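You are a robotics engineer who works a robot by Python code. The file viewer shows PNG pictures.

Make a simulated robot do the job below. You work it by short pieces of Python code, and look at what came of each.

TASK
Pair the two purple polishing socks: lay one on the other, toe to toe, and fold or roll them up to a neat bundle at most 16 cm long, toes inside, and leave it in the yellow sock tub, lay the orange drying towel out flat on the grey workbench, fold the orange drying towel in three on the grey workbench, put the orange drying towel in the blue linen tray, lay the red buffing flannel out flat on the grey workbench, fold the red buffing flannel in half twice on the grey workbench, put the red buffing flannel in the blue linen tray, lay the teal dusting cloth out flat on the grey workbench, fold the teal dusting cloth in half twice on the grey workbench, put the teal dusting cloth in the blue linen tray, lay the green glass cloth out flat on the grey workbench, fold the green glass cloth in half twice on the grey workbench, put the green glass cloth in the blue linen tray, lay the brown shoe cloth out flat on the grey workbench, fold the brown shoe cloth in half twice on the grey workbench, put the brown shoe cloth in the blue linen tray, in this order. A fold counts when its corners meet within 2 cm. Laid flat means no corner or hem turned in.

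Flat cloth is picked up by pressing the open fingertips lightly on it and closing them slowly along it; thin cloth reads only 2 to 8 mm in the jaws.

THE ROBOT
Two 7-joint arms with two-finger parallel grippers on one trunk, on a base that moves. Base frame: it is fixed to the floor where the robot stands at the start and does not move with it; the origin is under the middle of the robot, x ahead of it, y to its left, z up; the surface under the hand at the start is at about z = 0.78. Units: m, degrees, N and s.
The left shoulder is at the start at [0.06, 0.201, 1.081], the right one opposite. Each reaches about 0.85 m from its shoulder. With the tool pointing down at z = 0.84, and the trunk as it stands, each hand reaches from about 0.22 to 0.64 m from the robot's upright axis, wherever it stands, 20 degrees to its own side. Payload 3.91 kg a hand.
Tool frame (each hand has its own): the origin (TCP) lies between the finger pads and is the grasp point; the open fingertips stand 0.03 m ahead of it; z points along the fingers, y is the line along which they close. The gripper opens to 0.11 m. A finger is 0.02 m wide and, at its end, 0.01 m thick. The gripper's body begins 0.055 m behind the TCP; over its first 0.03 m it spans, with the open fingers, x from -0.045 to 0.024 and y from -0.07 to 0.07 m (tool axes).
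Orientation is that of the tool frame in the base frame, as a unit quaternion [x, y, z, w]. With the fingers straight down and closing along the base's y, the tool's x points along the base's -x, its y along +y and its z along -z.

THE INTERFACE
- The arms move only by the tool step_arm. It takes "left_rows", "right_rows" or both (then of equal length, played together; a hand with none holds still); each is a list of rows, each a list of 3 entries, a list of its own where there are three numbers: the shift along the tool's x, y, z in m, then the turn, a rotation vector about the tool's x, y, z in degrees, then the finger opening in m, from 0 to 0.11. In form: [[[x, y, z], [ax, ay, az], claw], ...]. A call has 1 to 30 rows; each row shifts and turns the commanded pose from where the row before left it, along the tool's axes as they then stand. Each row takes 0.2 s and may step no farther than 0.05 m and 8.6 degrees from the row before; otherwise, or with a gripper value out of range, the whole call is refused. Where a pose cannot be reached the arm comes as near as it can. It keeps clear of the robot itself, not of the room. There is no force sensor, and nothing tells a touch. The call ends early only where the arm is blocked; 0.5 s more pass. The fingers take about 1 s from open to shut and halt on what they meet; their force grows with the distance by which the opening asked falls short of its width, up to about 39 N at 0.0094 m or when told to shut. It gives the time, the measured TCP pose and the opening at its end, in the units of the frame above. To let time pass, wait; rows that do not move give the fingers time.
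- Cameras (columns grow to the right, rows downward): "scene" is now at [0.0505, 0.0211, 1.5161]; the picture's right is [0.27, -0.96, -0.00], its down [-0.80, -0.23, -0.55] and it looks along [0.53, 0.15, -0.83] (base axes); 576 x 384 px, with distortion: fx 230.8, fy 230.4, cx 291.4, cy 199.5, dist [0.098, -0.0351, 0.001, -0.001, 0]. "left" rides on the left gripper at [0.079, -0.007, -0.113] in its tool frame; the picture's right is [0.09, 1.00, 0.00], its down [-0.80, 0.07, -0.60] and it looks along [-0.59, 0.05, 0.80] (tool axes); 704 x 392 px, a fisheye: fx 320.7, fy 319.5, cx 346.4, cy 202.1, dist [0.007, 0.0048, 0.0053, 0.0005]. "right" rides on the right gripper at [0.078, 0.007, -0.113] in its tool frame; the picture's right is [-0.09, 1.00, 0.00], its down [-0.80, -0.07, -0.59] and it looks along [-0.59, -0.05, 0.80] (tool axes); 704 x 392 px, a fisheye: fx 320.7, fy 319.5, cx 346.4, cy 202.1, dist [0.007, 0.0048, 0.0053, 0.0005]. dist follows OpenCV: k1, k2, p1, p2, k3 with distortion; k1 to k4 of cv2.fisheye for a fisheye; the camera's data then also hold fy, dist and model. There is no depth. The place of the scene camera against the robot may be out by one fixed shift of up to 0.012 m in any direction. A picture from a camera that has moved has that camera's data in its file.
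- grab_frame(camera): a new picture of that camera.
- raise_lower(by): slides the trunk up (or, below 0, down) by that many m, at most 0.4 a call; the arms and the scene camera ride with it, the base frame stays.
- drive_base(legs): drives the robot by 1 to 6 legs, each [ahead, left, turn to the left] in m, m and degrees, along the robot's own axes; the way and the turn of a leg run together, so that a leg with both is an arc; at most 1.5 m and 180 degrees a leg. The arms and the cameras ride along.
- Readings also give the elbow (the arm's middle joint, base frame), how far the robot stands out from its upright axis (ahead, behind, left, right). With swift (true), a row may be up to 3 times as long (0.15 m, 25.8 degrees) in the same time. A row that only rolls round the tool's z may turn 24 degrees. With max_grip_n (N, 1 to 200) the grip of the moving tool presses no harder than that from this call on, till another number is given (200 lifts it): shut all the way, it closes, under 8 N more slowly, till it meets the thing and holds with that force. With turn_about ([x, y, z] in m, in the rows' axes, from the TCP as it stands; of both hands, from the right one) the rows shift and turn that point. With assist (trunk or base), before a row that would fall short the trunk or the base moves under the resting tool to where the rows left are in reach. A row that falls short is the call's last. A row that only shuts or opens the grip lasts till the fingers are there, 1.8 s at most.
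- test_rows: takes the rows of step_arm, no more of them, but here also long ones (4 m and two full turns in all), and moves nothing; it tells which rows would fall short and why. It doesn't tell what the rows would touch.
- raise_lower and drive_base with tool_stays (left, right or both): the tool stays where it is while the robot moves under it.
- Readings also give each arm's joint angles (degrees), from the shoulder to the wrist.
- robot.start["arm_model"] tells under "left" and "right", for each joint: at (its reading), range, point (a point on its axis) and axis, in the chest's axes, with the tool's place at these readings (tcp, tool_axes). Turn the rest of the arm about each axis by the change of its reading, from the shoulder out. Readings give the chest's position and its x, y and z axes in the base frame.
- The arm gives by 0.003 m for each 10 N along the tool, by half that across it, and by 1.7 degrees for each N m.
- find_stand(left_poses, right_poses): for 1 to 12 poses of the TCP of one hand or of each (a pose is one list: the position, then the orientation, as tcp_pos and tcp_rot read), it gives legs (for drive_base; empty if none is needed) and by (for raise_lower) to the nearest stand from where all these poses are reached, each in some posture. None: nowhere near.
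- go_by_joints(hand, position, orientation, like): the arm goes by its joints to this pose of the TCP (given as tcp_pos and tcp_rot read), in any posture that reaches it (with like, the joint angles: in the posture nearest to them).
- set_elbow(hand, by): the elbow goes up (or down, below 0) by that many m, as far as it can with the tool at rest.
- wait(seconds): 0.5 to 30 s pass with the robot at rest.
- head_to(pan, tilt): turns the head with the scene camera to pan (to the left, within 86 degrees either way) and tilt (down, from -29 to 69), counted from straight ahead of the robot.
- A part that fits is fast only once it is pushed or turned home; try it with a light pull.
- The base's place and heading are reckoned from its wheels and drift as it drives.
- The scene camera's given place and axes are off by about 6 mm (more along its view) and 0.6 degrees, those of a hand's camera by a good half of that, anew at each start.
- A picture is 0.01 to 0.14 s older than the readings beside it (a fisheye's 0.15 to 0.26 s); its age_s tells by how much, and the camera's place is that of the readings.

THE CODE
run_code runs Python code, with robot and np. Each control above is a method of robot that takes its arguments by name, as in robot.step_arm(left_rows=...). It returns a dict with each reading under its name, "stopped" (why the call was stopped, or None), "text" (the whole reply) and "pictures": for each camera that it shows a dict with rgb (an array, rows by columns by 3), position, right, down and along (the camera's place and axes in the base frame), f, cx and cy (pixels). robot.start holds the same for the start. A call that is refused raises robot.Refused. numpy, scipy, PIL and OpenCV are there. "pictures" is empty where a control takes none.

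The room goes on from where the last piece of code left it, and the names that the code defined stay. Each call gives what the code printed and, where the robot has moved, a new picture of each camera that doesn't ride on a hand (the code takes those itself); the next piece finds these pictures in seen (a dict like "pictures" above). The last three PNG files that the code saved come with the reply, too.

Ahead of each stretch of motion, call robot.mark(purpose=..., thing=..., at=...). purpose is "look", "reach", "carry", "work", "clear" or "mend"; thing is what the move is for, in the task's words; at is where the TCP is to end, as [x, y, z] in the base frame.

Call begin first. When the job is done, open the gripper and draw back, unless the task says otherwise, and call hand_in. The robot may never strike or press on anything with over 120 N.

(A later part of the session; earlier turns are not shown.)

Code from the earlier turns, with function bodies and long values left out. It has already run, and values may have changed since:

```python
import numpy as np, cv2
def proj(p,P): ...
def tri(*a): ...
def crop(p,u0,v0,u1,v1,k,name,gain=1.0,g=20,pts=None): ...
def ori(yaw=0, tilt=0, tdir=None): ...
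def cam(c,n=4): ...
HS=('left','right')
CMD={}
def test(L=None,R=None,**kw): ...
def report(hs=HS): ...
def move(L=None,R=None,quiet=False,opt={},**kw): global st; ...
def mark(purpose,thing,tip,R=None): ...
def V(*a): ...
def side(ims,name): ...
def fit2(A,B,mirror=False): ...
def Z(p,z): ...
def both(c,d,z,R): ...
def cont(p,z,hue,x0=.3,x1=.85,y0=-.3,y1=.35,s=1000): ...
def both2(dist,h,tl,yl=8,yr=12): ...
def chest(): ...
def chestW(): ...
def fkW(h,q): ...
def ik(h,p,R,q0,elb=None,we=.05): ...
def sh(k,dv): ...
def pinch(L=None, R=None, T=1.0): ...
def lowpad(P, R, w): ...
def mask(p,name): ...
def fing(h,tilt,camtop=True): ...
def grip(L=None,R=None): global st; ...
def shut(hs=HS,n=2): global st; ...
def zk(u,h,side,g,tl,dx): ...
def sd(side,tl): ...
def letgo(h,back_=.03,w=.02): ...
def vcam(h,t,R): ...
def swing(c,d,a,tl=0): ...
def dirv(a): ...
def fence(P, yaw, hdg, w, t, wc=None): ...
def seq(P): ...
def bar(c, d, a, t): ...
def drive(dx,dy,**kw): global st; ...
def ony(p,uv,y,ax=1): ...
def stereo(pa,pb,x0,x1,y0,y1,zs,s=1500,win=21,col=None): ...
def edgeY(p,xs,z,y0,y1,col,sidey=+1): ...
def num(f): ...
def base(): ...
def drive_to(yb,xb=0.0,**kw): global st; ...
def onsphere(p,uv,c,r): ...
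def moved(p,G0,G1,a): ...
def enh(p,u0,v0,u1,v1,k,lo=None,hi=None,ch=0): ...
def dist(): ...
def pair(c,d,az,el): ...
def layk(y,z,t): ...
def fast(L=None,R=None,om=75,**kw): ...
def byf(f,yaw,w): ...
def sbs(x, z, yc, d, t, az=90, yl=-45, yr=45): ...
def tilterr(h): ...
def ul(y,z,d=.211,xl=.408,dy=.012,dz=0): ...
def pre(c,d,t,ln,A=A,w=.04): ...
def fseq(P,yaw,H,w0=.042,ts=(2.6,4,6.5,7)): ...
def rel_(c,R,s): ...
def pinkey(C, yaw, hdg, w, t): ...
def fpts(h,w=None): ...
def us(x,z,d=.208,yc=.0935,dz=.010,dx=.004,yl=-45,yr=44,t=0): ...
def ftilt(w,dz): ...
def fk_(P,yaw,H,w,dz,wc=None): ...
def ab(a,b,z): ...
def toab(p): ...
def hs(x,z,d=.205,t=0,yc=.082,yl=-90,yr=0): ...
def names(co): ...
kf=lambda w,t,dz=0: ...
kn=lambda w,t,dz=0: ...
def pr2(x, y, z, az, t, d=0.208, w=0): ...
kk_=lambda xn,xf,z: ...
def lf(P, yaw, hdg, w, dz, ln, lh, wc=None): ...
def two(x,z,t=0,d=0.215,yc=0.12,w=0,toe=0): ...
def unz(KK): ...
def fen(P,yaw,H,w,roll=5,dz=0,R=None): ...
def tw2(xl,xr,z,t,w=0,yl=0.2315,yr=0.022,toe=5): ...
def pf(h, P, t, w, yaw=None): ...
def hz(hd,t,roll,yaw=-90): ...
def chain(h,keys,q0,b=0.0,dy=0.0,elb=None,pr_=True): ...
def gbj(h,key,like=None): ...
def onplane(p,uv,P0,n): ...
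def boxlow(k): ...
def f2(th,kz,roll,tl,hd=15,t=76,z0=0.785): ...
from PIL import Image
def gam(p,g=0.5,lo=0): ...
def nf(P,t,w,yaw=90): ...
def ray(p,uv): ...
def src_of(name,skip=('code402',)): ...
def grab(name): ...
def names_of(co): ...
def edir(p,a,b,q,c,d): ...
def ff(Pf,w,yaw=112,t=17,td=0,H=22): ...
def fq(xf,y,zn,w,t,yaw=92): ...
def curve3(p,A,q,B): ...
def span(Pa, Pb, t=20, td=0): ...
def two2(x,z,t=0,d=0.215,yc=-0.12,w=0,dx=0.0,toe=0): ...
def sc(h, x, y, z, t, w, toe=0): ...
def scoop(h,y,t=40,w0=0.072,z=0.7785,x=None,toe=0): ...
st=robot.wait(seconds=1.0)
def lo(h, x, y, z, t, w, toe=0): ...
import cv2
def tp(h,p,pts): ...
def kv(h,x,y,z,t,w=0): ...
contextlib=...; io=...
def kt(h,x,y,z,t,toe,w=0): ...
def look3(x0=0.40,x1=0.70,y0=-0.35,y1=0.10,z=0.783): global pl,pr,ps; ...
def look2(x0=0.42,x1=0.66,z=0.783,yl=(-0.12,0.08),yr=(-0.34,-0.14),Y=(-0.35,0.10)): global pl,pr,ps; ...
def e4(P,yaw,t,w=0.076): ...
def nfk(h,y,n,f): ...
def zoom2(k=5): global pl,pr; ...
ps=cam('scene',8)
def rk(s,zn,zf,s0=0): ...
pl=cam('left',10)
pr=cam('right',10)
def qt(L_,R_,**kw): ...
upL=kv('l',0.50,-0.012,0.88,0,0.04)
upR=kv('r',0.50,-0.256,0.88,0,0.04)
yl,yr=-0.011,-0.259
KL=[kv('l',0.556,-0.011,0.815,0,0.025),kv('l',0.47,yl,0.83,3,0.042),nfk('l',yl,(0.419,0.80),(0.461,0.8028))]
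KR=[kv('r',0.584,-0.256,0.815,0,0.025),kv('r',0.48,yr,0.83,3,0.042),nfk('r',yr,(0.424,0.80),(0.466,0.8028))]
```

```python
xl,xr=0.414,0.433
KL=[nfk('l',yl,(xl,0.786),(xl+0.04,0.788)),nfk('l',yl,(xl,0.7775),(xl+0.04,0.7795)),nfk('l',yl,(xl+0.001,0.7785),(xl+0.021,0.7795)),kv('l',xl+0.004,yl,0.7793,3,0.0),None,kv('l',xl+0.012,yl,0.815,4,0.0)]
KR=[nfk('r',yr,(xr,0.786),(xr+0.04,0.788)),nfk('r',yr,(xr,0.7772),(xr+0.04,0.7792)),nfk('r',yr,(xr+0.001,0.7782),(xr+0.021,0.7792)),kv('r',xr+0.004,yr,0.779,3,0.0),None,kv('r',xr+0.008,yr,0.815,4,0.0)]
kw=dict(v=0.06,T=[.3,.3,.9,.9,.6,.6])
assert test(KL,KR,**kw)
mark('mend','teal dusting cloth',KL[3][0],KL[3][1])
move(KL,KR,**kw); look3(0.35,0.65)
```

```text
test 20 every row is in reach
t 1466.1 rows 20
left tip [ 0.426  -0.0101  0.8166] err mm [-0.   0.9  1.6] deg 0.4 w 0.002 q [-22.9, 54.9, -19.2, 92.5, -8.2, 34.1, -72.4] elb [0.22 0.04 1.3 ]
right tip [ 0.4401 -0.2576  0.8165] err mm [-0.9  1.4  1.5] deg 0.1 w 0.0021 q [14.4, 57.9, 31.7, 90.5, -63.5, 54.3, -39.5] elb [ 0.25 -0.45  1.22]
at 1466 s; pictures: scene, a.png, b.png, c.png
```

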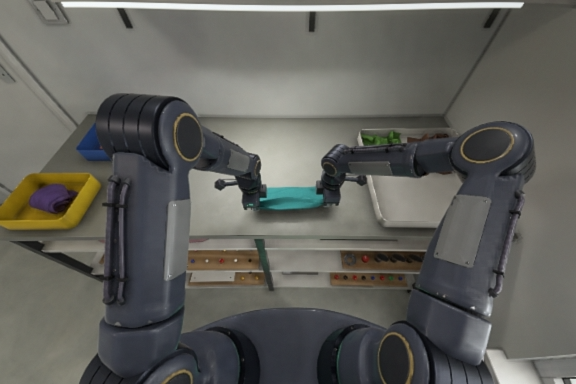

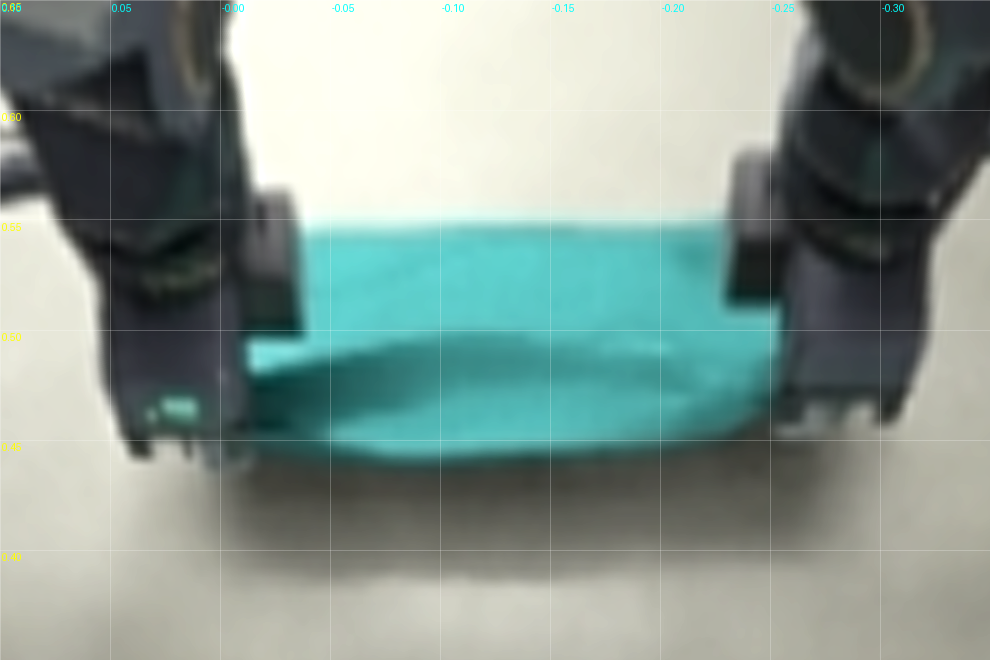

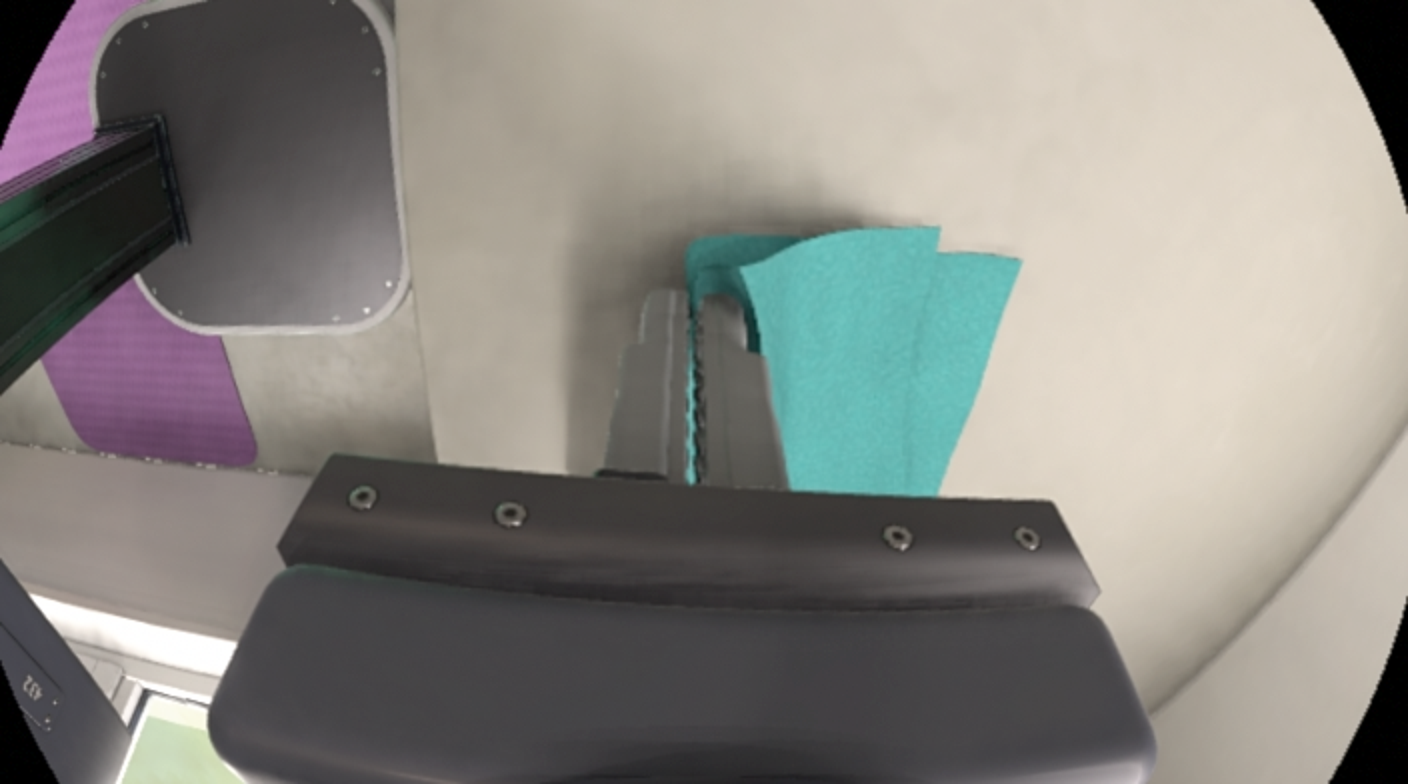

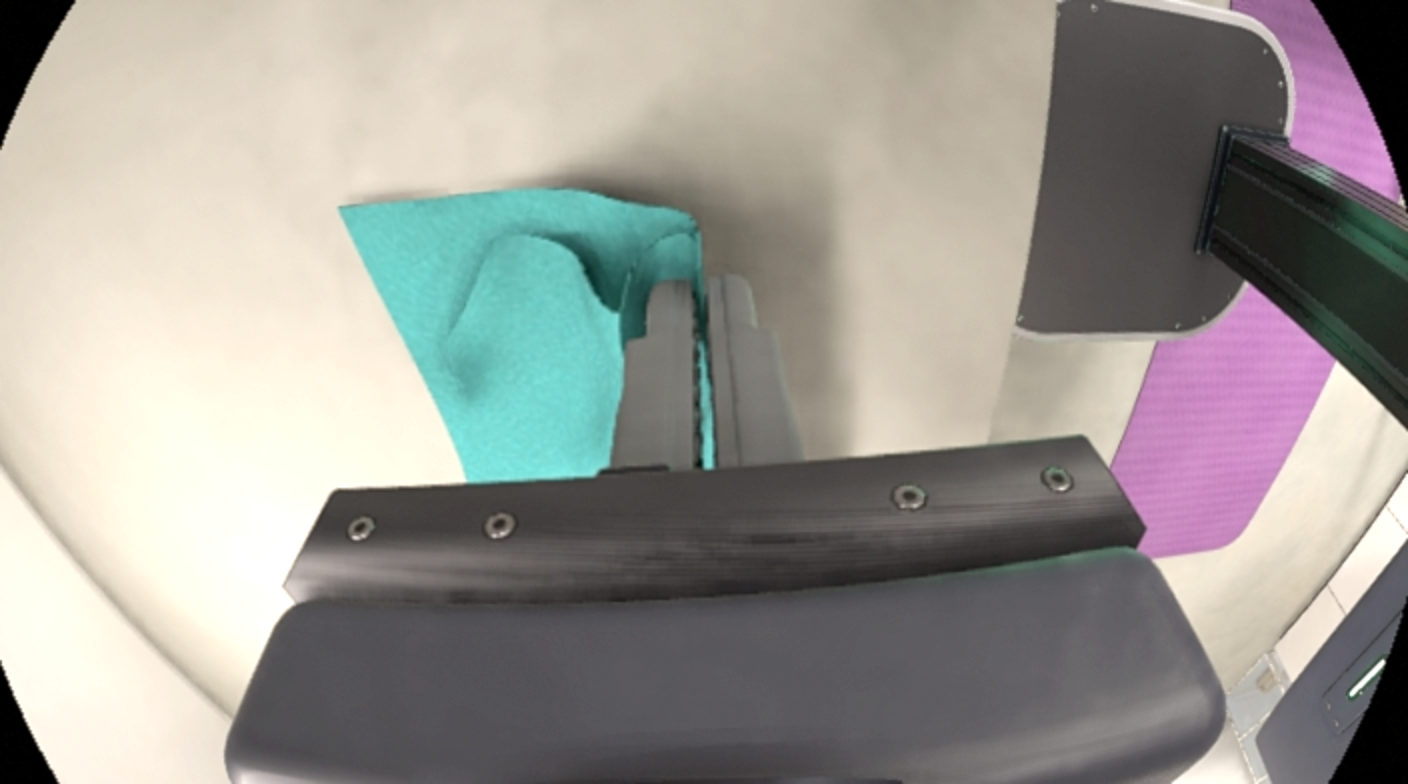

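```python
KL=[kv('l',0.475,yl,0.875,8),kv('l',0.535,yl,0.925,14)]
KR=[kv('r',0.482,yr,0.875,8),kv('r',0.535,yr-0.001,0.925,14)]
assert test(KL,KR,v=0.12)
mark('mend','teal dusting cloth',KL[-1][0],KL[-1][1])
move(KL,KR,v=0.12); look3(0.45,0.75)
```

```text
test 8 every row is in reach
t 1468.4 rows 8
left tip [ 0.5337 -0.0088  0.9268] err mm [-1.3  2.2  1.8] deg 0.3 w 0.002 q [-23.6, 51.6, -19.8, 73.9, -8.7, 46.2, -75.3] elb [0.21 0.05 1.31]
right tip [ 0.5353 -0.2589  0.9263] err mm [0.3 1.1 1.3] deg 0.4 w 0.0021 q [10.9, 53.6, 36.4, 75.4, -60.6, 61.3, -49.0] elb [ 0.24 -0.44  1.25]
at 1470 s; pictures: scene, a.png, b.png, c.png
```

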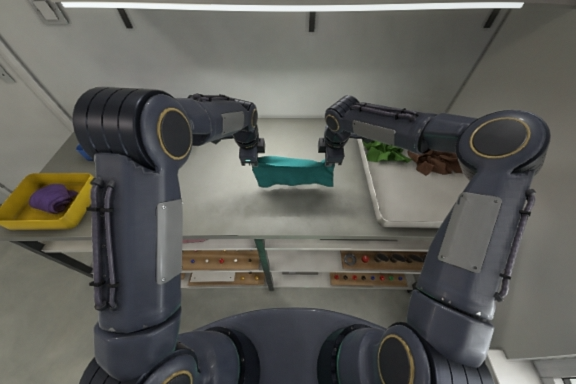

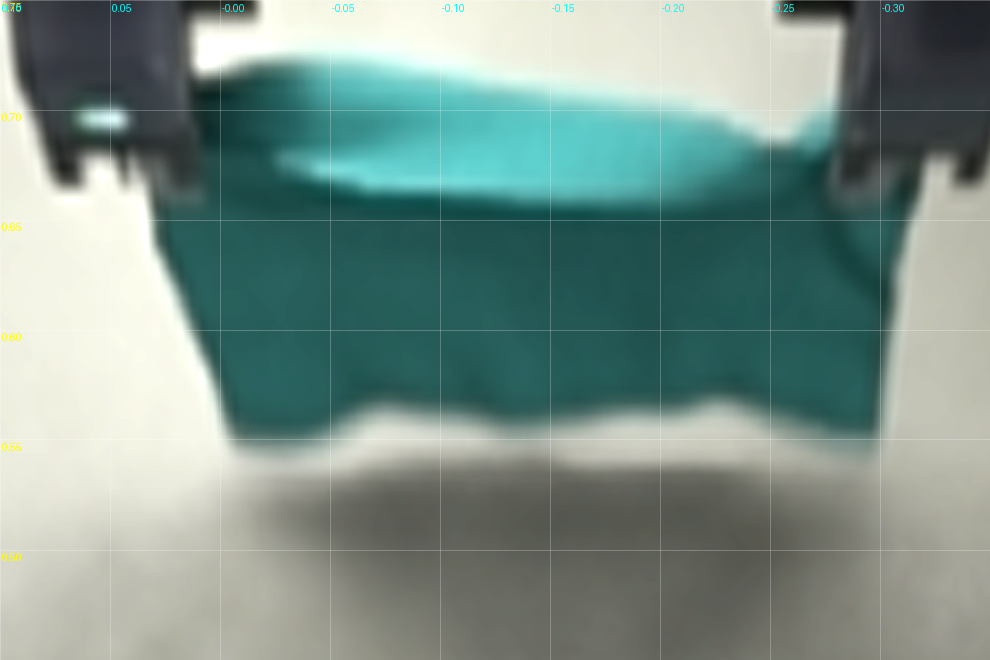

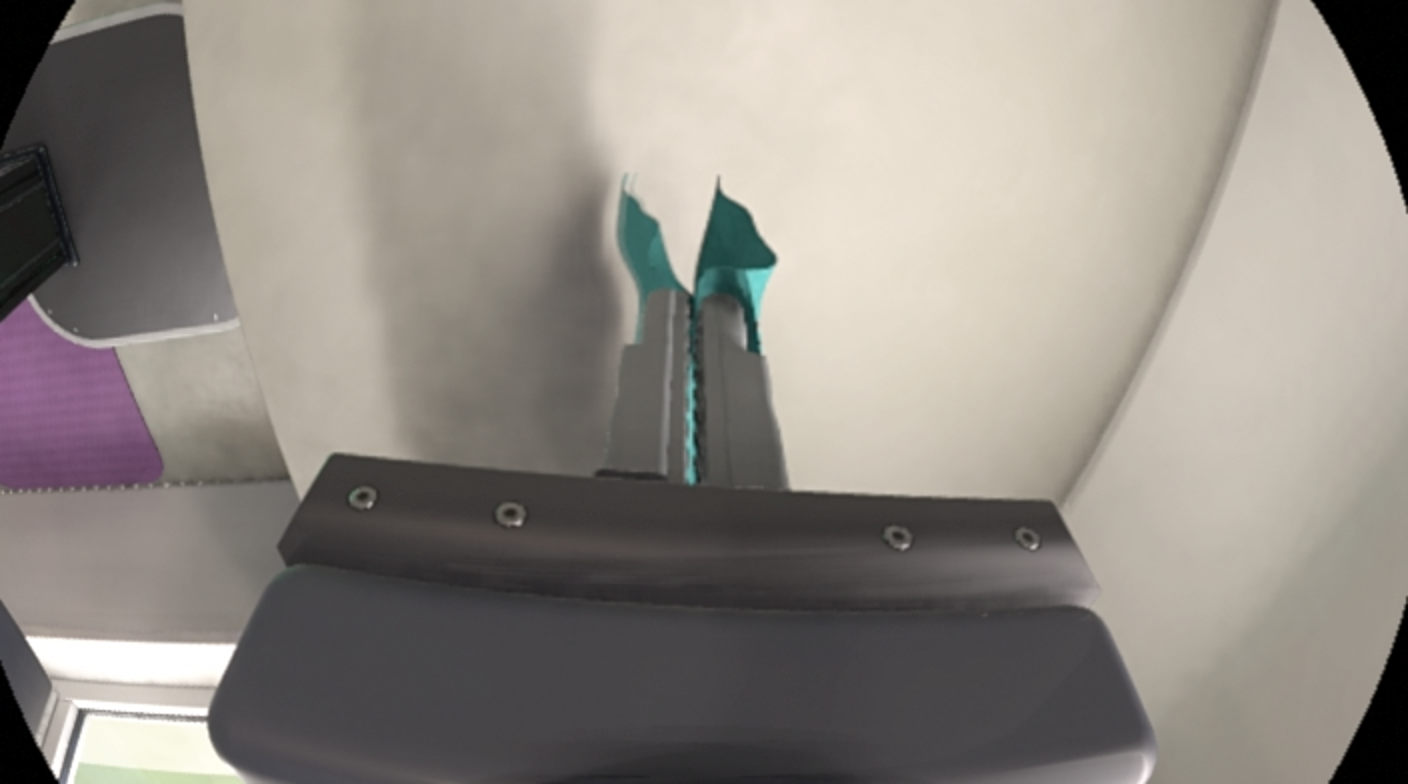

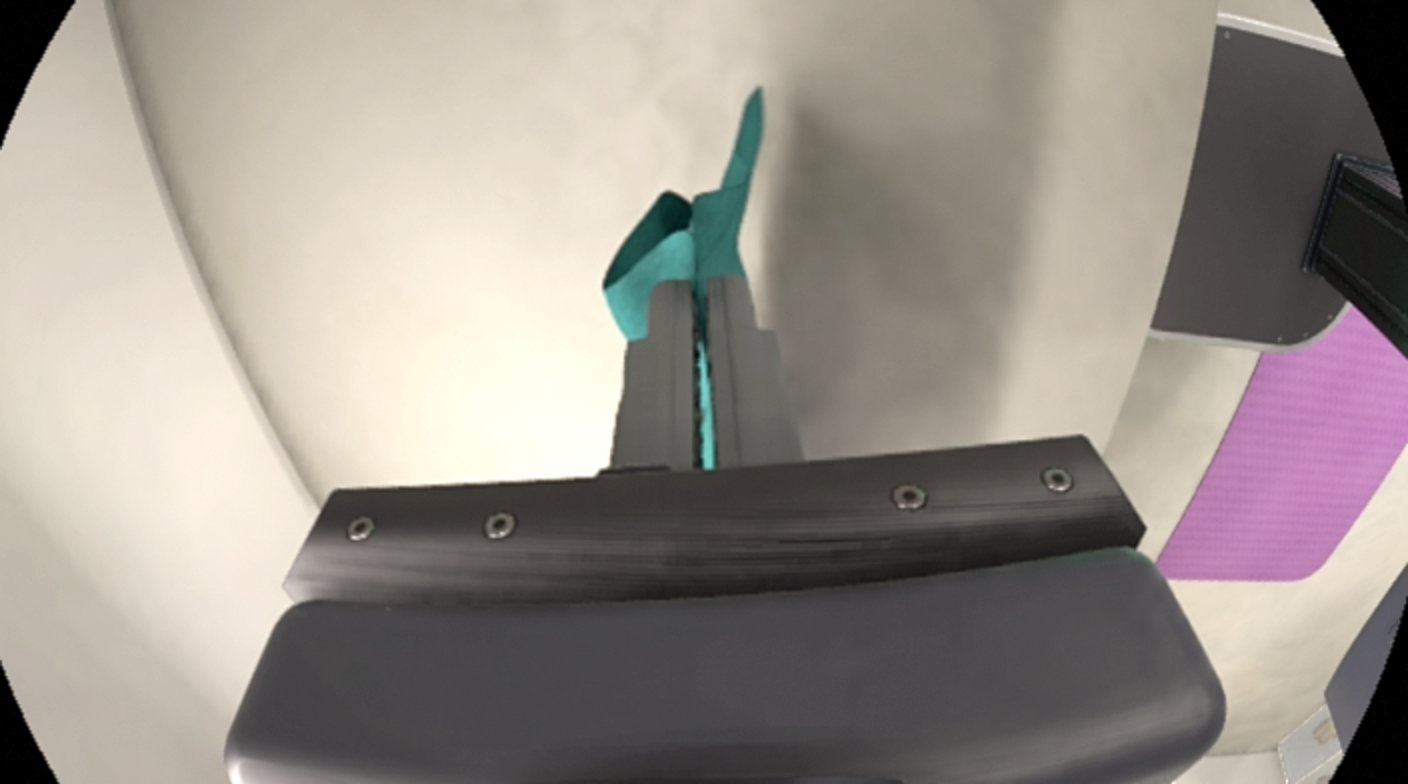

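```python
KL=[kv('l',0.515,yl-0.006,0.93,-18)]
KR=[kv('r',0.515,yr+0.005,0.93,-18)]
assert test(KL,KR,v=0.12)
mark('mend','teal dusting cloth',KL[-1][0],KL[-1][1])
move(KL,KR,v=0.12,om=38); look3(0.45,0.75)
```

```text
test 6 every row is in reach
t 1472.1 rows 6
left tip [ 0.5156 -0.0134  0.9294] err mm [ 0.6  3.6 -0.6] deg 0.5 w 0.002 q [-14.3, 71.9, -14.5, 30.9, -2.8, 98.3, -79.9] elb [0.28 0.04 1.2 ]
right tip [ 0.5151 -0.2542  0.9299] err mm [ 0.1 -0.2 -0.1] deg 0.4 w 0.002 q [1.0, 71.9, 35.5, 34.2, -46.7, 102.7, -68.6] elb [ 0.29 -0.37  1.18]
at 1473 s; pictures: scene, a.png, b.png, c.png
```

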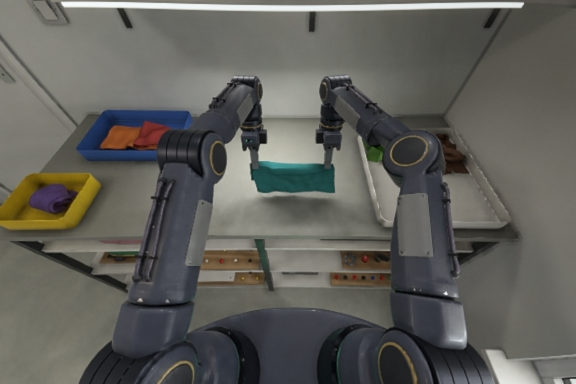

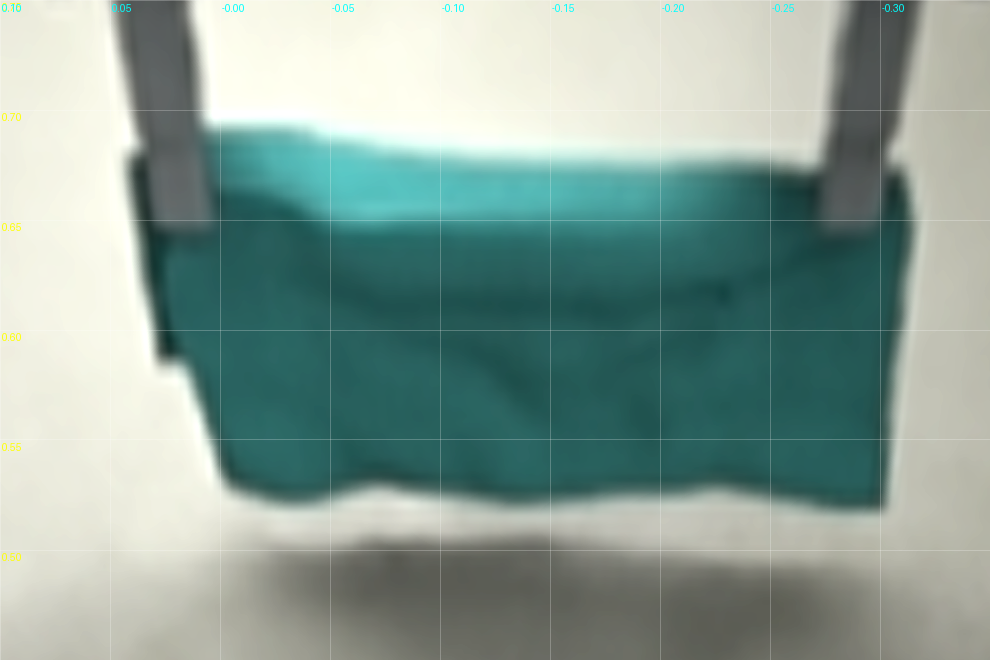

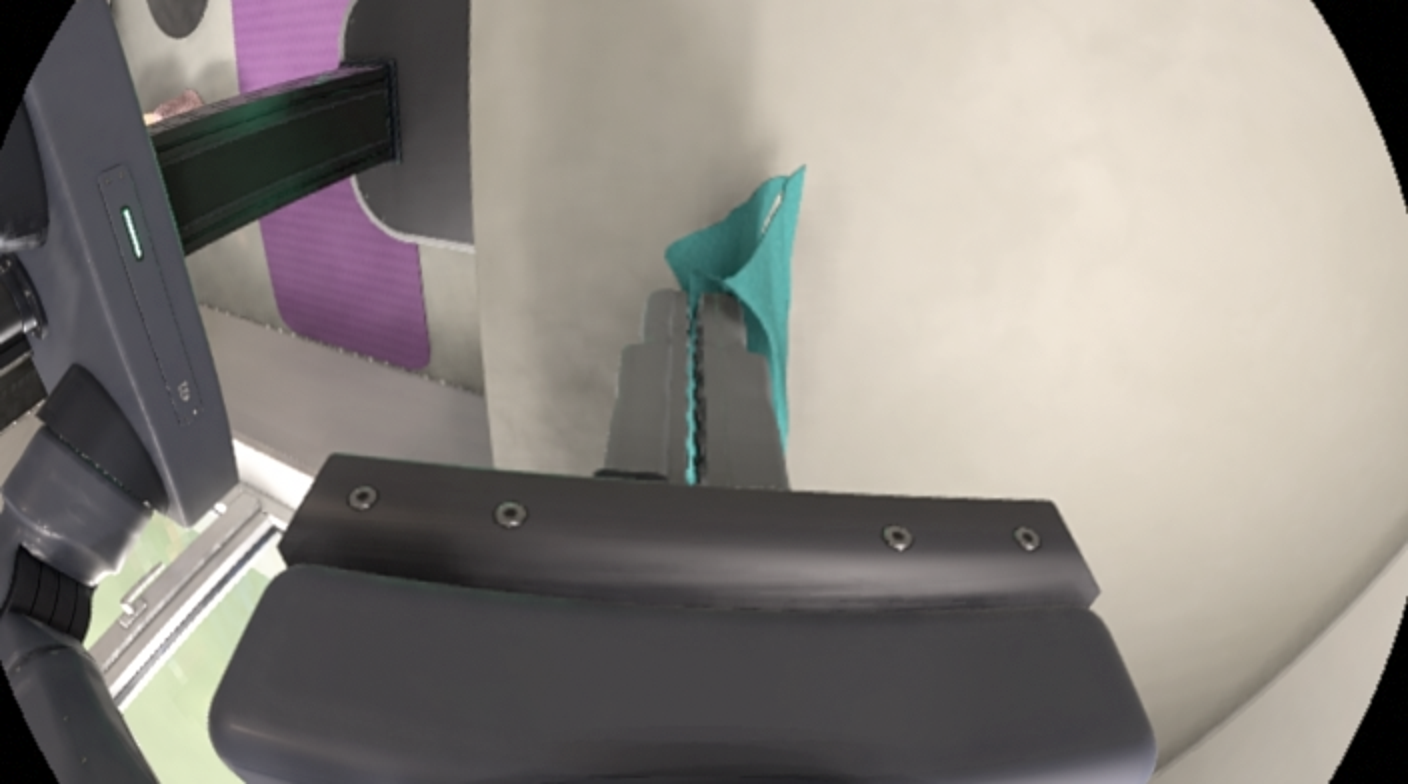

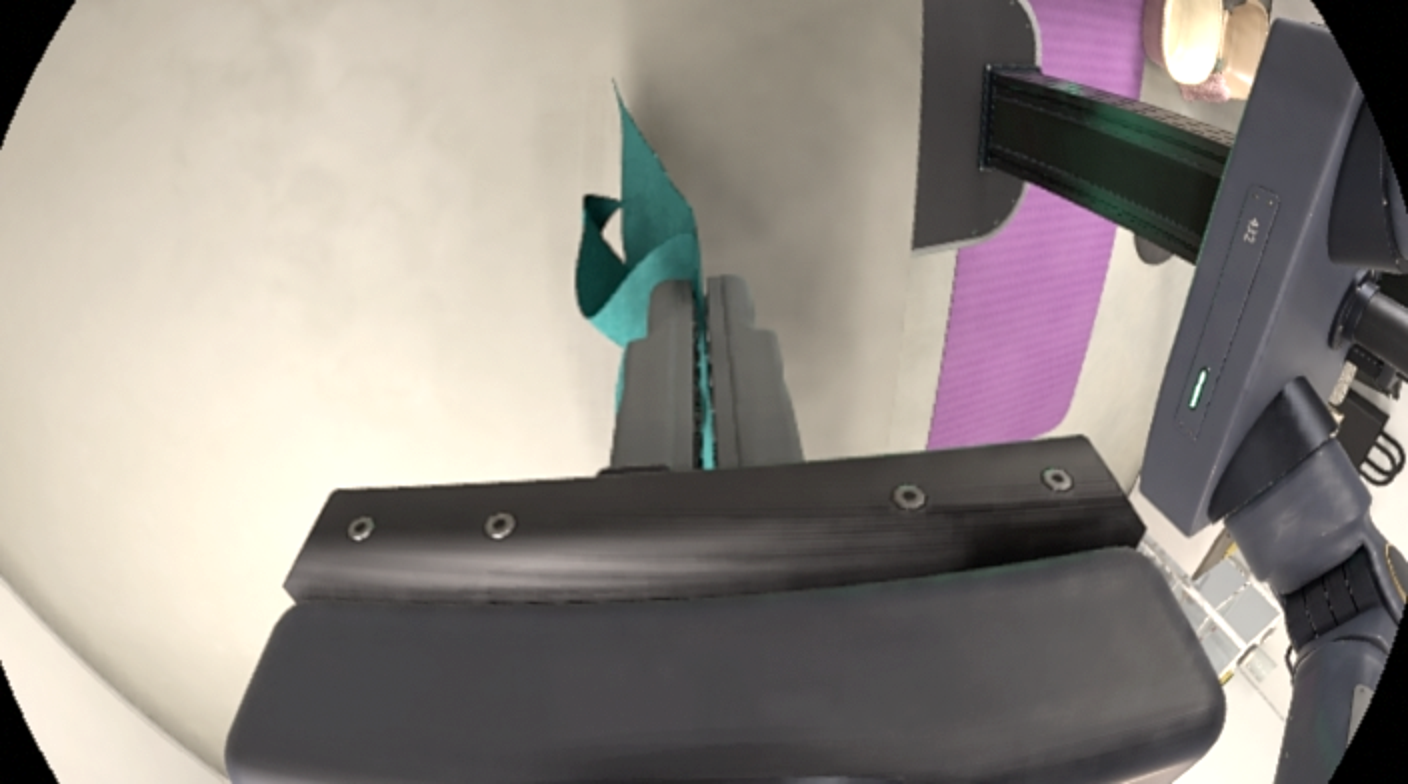

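```python
def sp(x,y,z=0.783): return proj(ps,V(x,y,z))
print('far L',tri((ps,sp(0.585,0.027)),(pl,(805/2,166/2))))
print('near L',tri((ps,sp(0.53,-0.003)),(pl,(778/2,177/2))))
print('near R',tri((ps,sp(0.518,-0.302)),(pr,(613/2,78/2))))
print('far crest L',tri((ps,sp(0.68,0.042)),(pl,(727/2,282/2))))
pl=cam('left',10); pr=cam('right',10)
crop(gam(pl,0.7),310,70,430,200,8,'a.png',g=10,gain=1.15); crop(gam(pr,0.6),270,30,390,200,7,'b.png',g=10,gain=1.3)
u0,v0=proj(ps,V(0.72,0.06,0.783)); u1,v1=proj(ps,V(0.49,-0.33,0.783)); ps=cam('scene',12)
g=ps['rgb'][int(v0)-4:int(v1)+4,int(u0)-8:int(u1)+4].astype(float)
G=cv2.resize(np.clip((g-10)/(130-10),0,1)*255,None,fx=12,fy=12,interpolation=cv2.INTER_LANCZOS4); Image.fromarray(np.clip(G,0,255).astype(np.uint8)).save('c.png')
```

```text
far L (array([0.5282, 0.0124, 0.8498]), [0.0001, 0.0001])
near L (array([ 0.5131, -0.0064,  0.8045]), [0.0005, 0.0005])
near R (array([ 0.5044, -0.2975,  0.8011]), [0.0002, 0.0002])
far crest L (array([0.5247, 0.0043, 0.9409]), [0.0003, 0.0003])
at 1473 s; pictures: a.png, b.png, c.png
```

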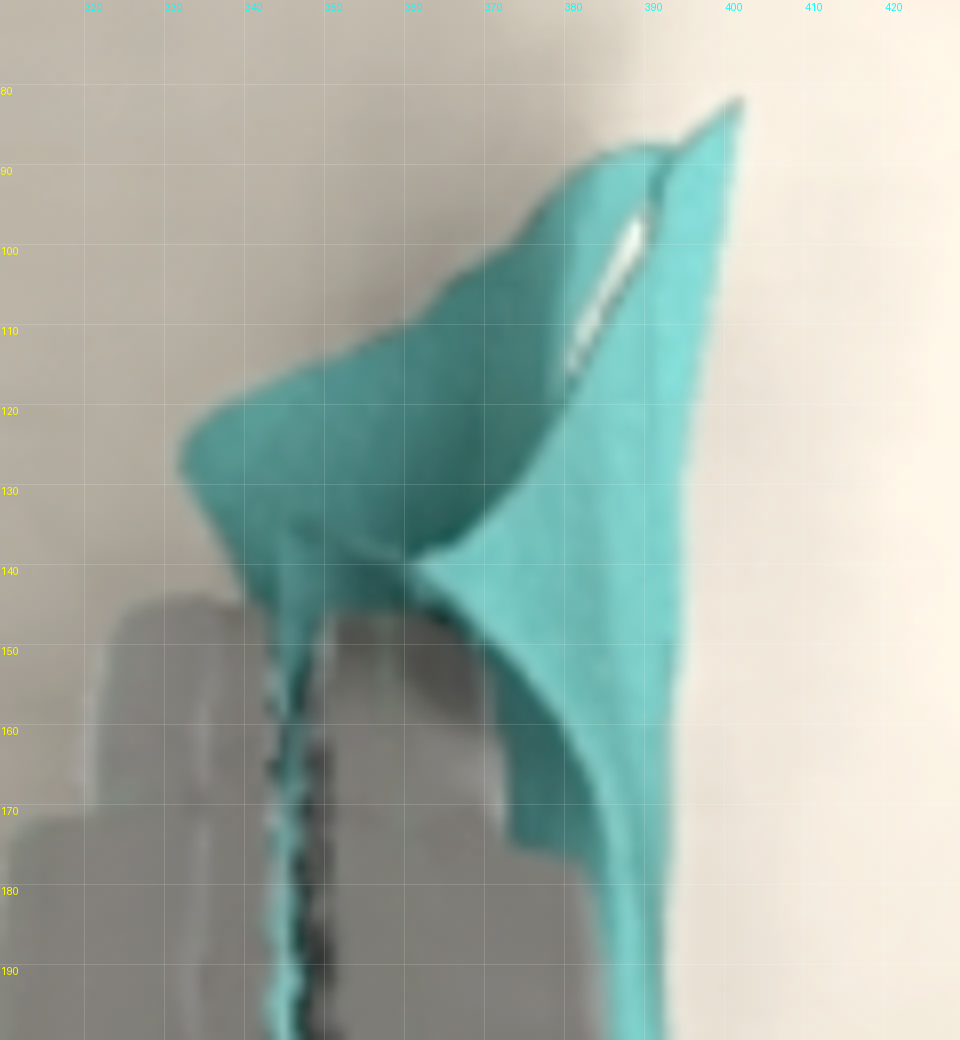

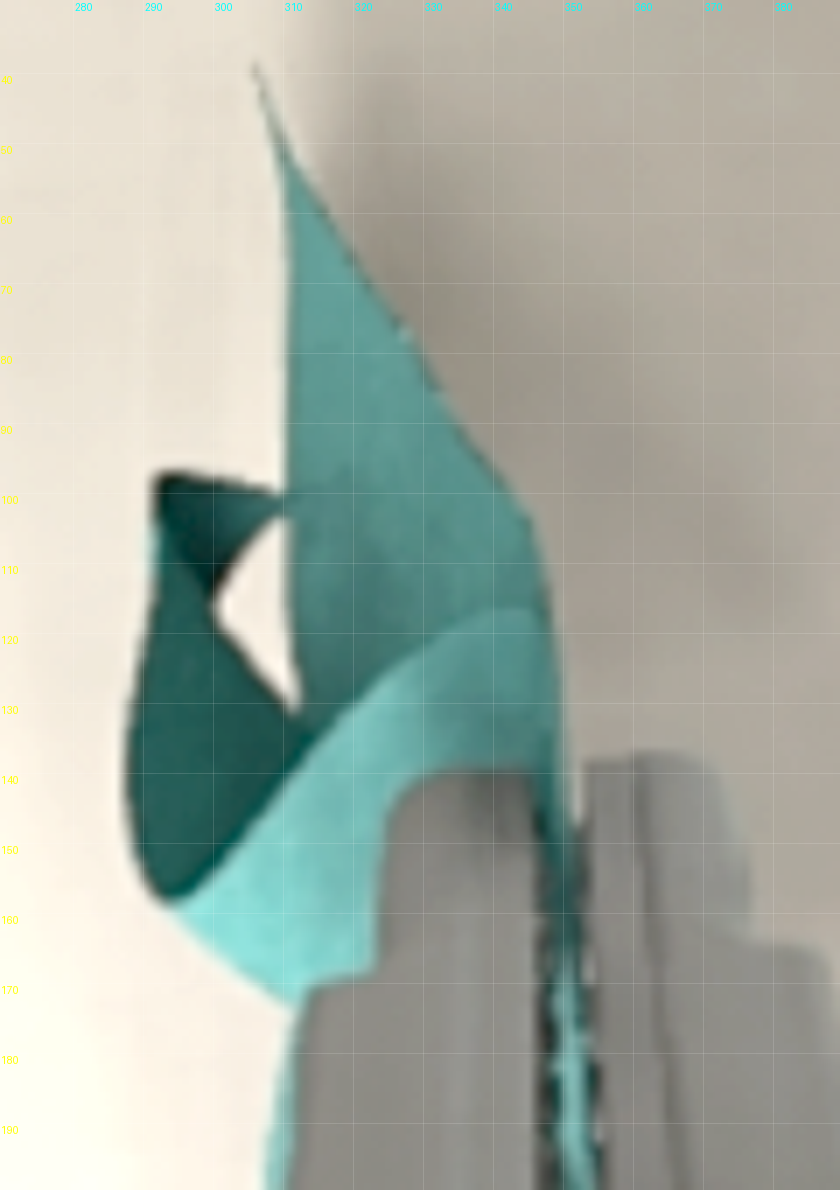

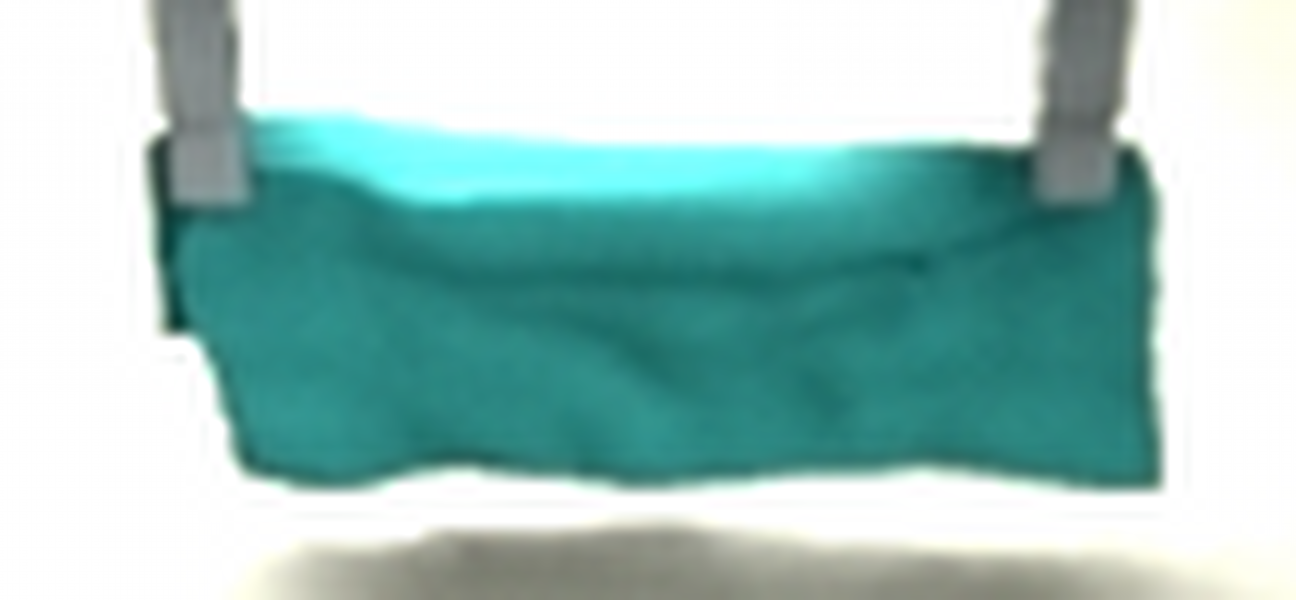

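```python
KL=[kv('l',0.51,yl-0.003,0.975,0)];KR=[kv('r',0.51,yr+0.002,0.975,0)]
mark('mend','teal dusting cloth',KL[-1][0],KL[-1][1])
move(KL,KR,v=0.12,quiet=True)
def shake(P):
    global st
    A={}
    for h in HS:
        R=CMD[h][1]; prev=np.zeros(3); rr=[]
        for p in P:
            rr.append([R.inv().apply(np.array(p)-prev).tolist(),[0,0,0],0.0]); prev=np.array(p)
        A[h+'_rows']=rr
    st=robot.step_arm(swift=True,**A); print(st['stopped'],st['time_s']); report()
shake([(0.04,0,0.02),(-0.04,0,0.02),(0,0,-0.035),(0.045,0,0.02),(-0.045,0,0.02),(0,0,-0.035),(0.03,0,0.015),(0,0,0),(0,0,0),(0,0,0),(0,0,0)])
look3(0.50,0.80)
```

```text
None 1476.7
left tip [ 0.507  -0.0101  0.9765] err mm [-3.   3.9  1.5] deg 0.4 w 0.002 q [-22.2, 52.1, -17.3, 60.9, -6.3, 71.8, -77.3] elb [0.21 0.06 1.31]
right tip [ 0.5082 -0.2554  0.9775] err mm [-1.8  1.6  2.5] deg 0.3 w 0.002 q [7.3, 54.6, 39.6, 62.7, -50.7, 83.0, -57.1] elb [ 0.24 -0.43  1.25]
at 1478 s; pictures: scene, a.png, b.png, c.png
```

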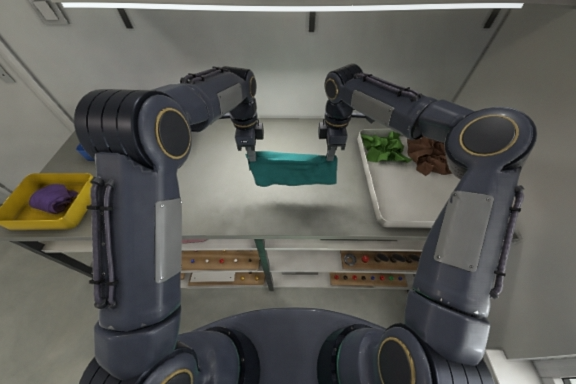

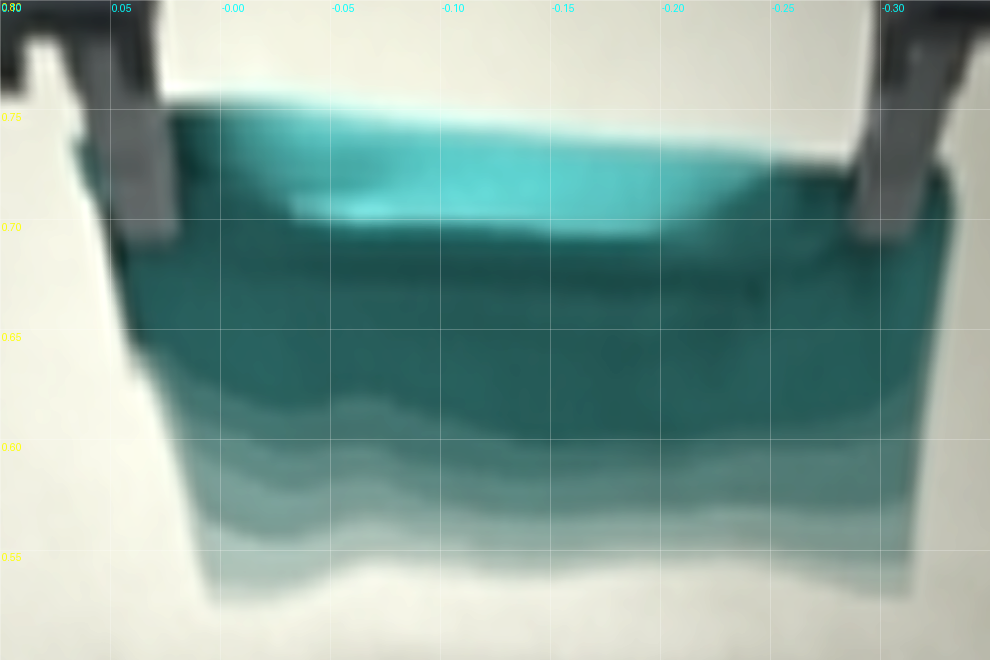

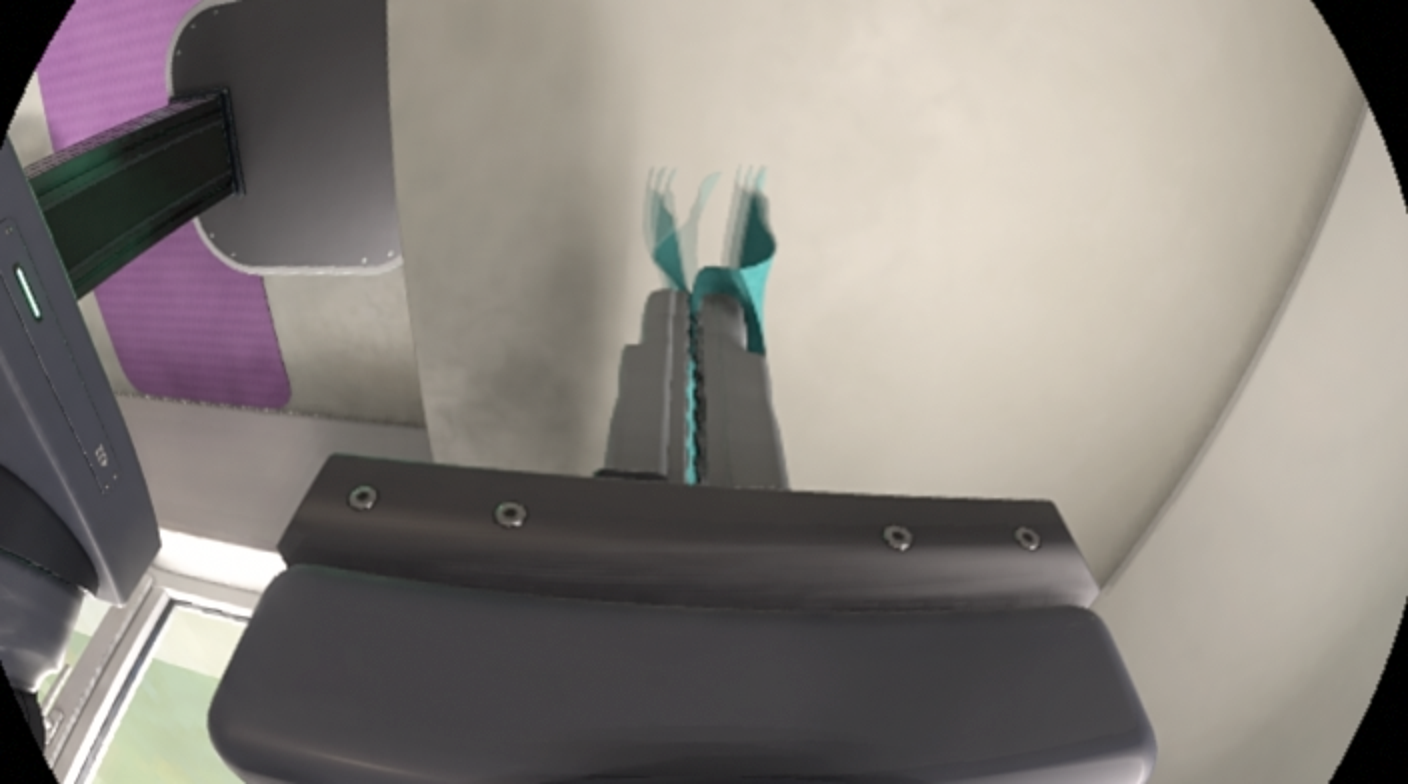

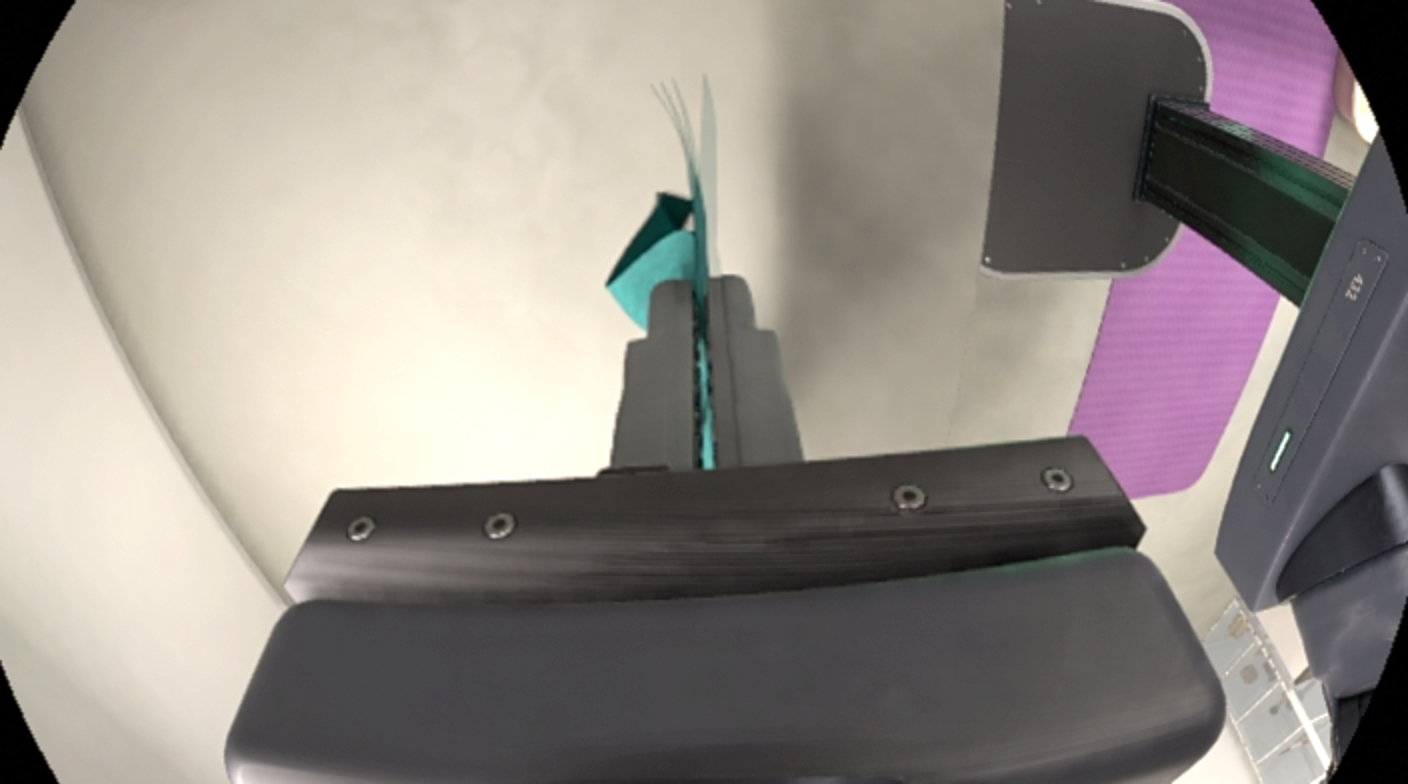

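```python
pth=[(0.38,0.945,2),(0.308,0.905,3),(0.308,0.880,3),(0.35,0.868,2),(0.39,0.84,0),(0.42,0.812,-3),(0.433,0.794,-5)]
KL=[kv('l',x,yl-0.001,z,t) for x,z,t in pth]; KR=[kv('r',x,yr,z,t) for x,z,t in pth]
kw=dict(v=[0.15,0.12,0.05,0.06,0.07,0.07,0.06],T=[0,0,.8,0,0,0,0])
assert test(KL,KR,**kw)
mark('mend','teal dusting cloth',KL[-1][0],KL[-1][1])
move(KL,KR,**kw); look3(0.25,0.55)
```

```text
test 25 every row is in reach
t 1484.9 rows 25
left tip [ 0.4321 -0.0105  0.7922] err mm [-0.9  1.5 -1.8] deg 0.4 w 0.002 q [-17.6, 61.5, -15.3, 81.7, -7.5, 46.0, -74.8] elb [0.25 0.05 1.26]
right tip [ 0.4311 -0.257   0.7949] err mm [-1.9  2.   0.9] deg 0.4 w 0.0021 q [14.7, 63.5, 32.2, 83.4, -57.8, 61.5, -46.2] elb [ 0.27 -0.45  1.19]
at 1485 s; pictures: scene, a.png, b.png, c.png
```

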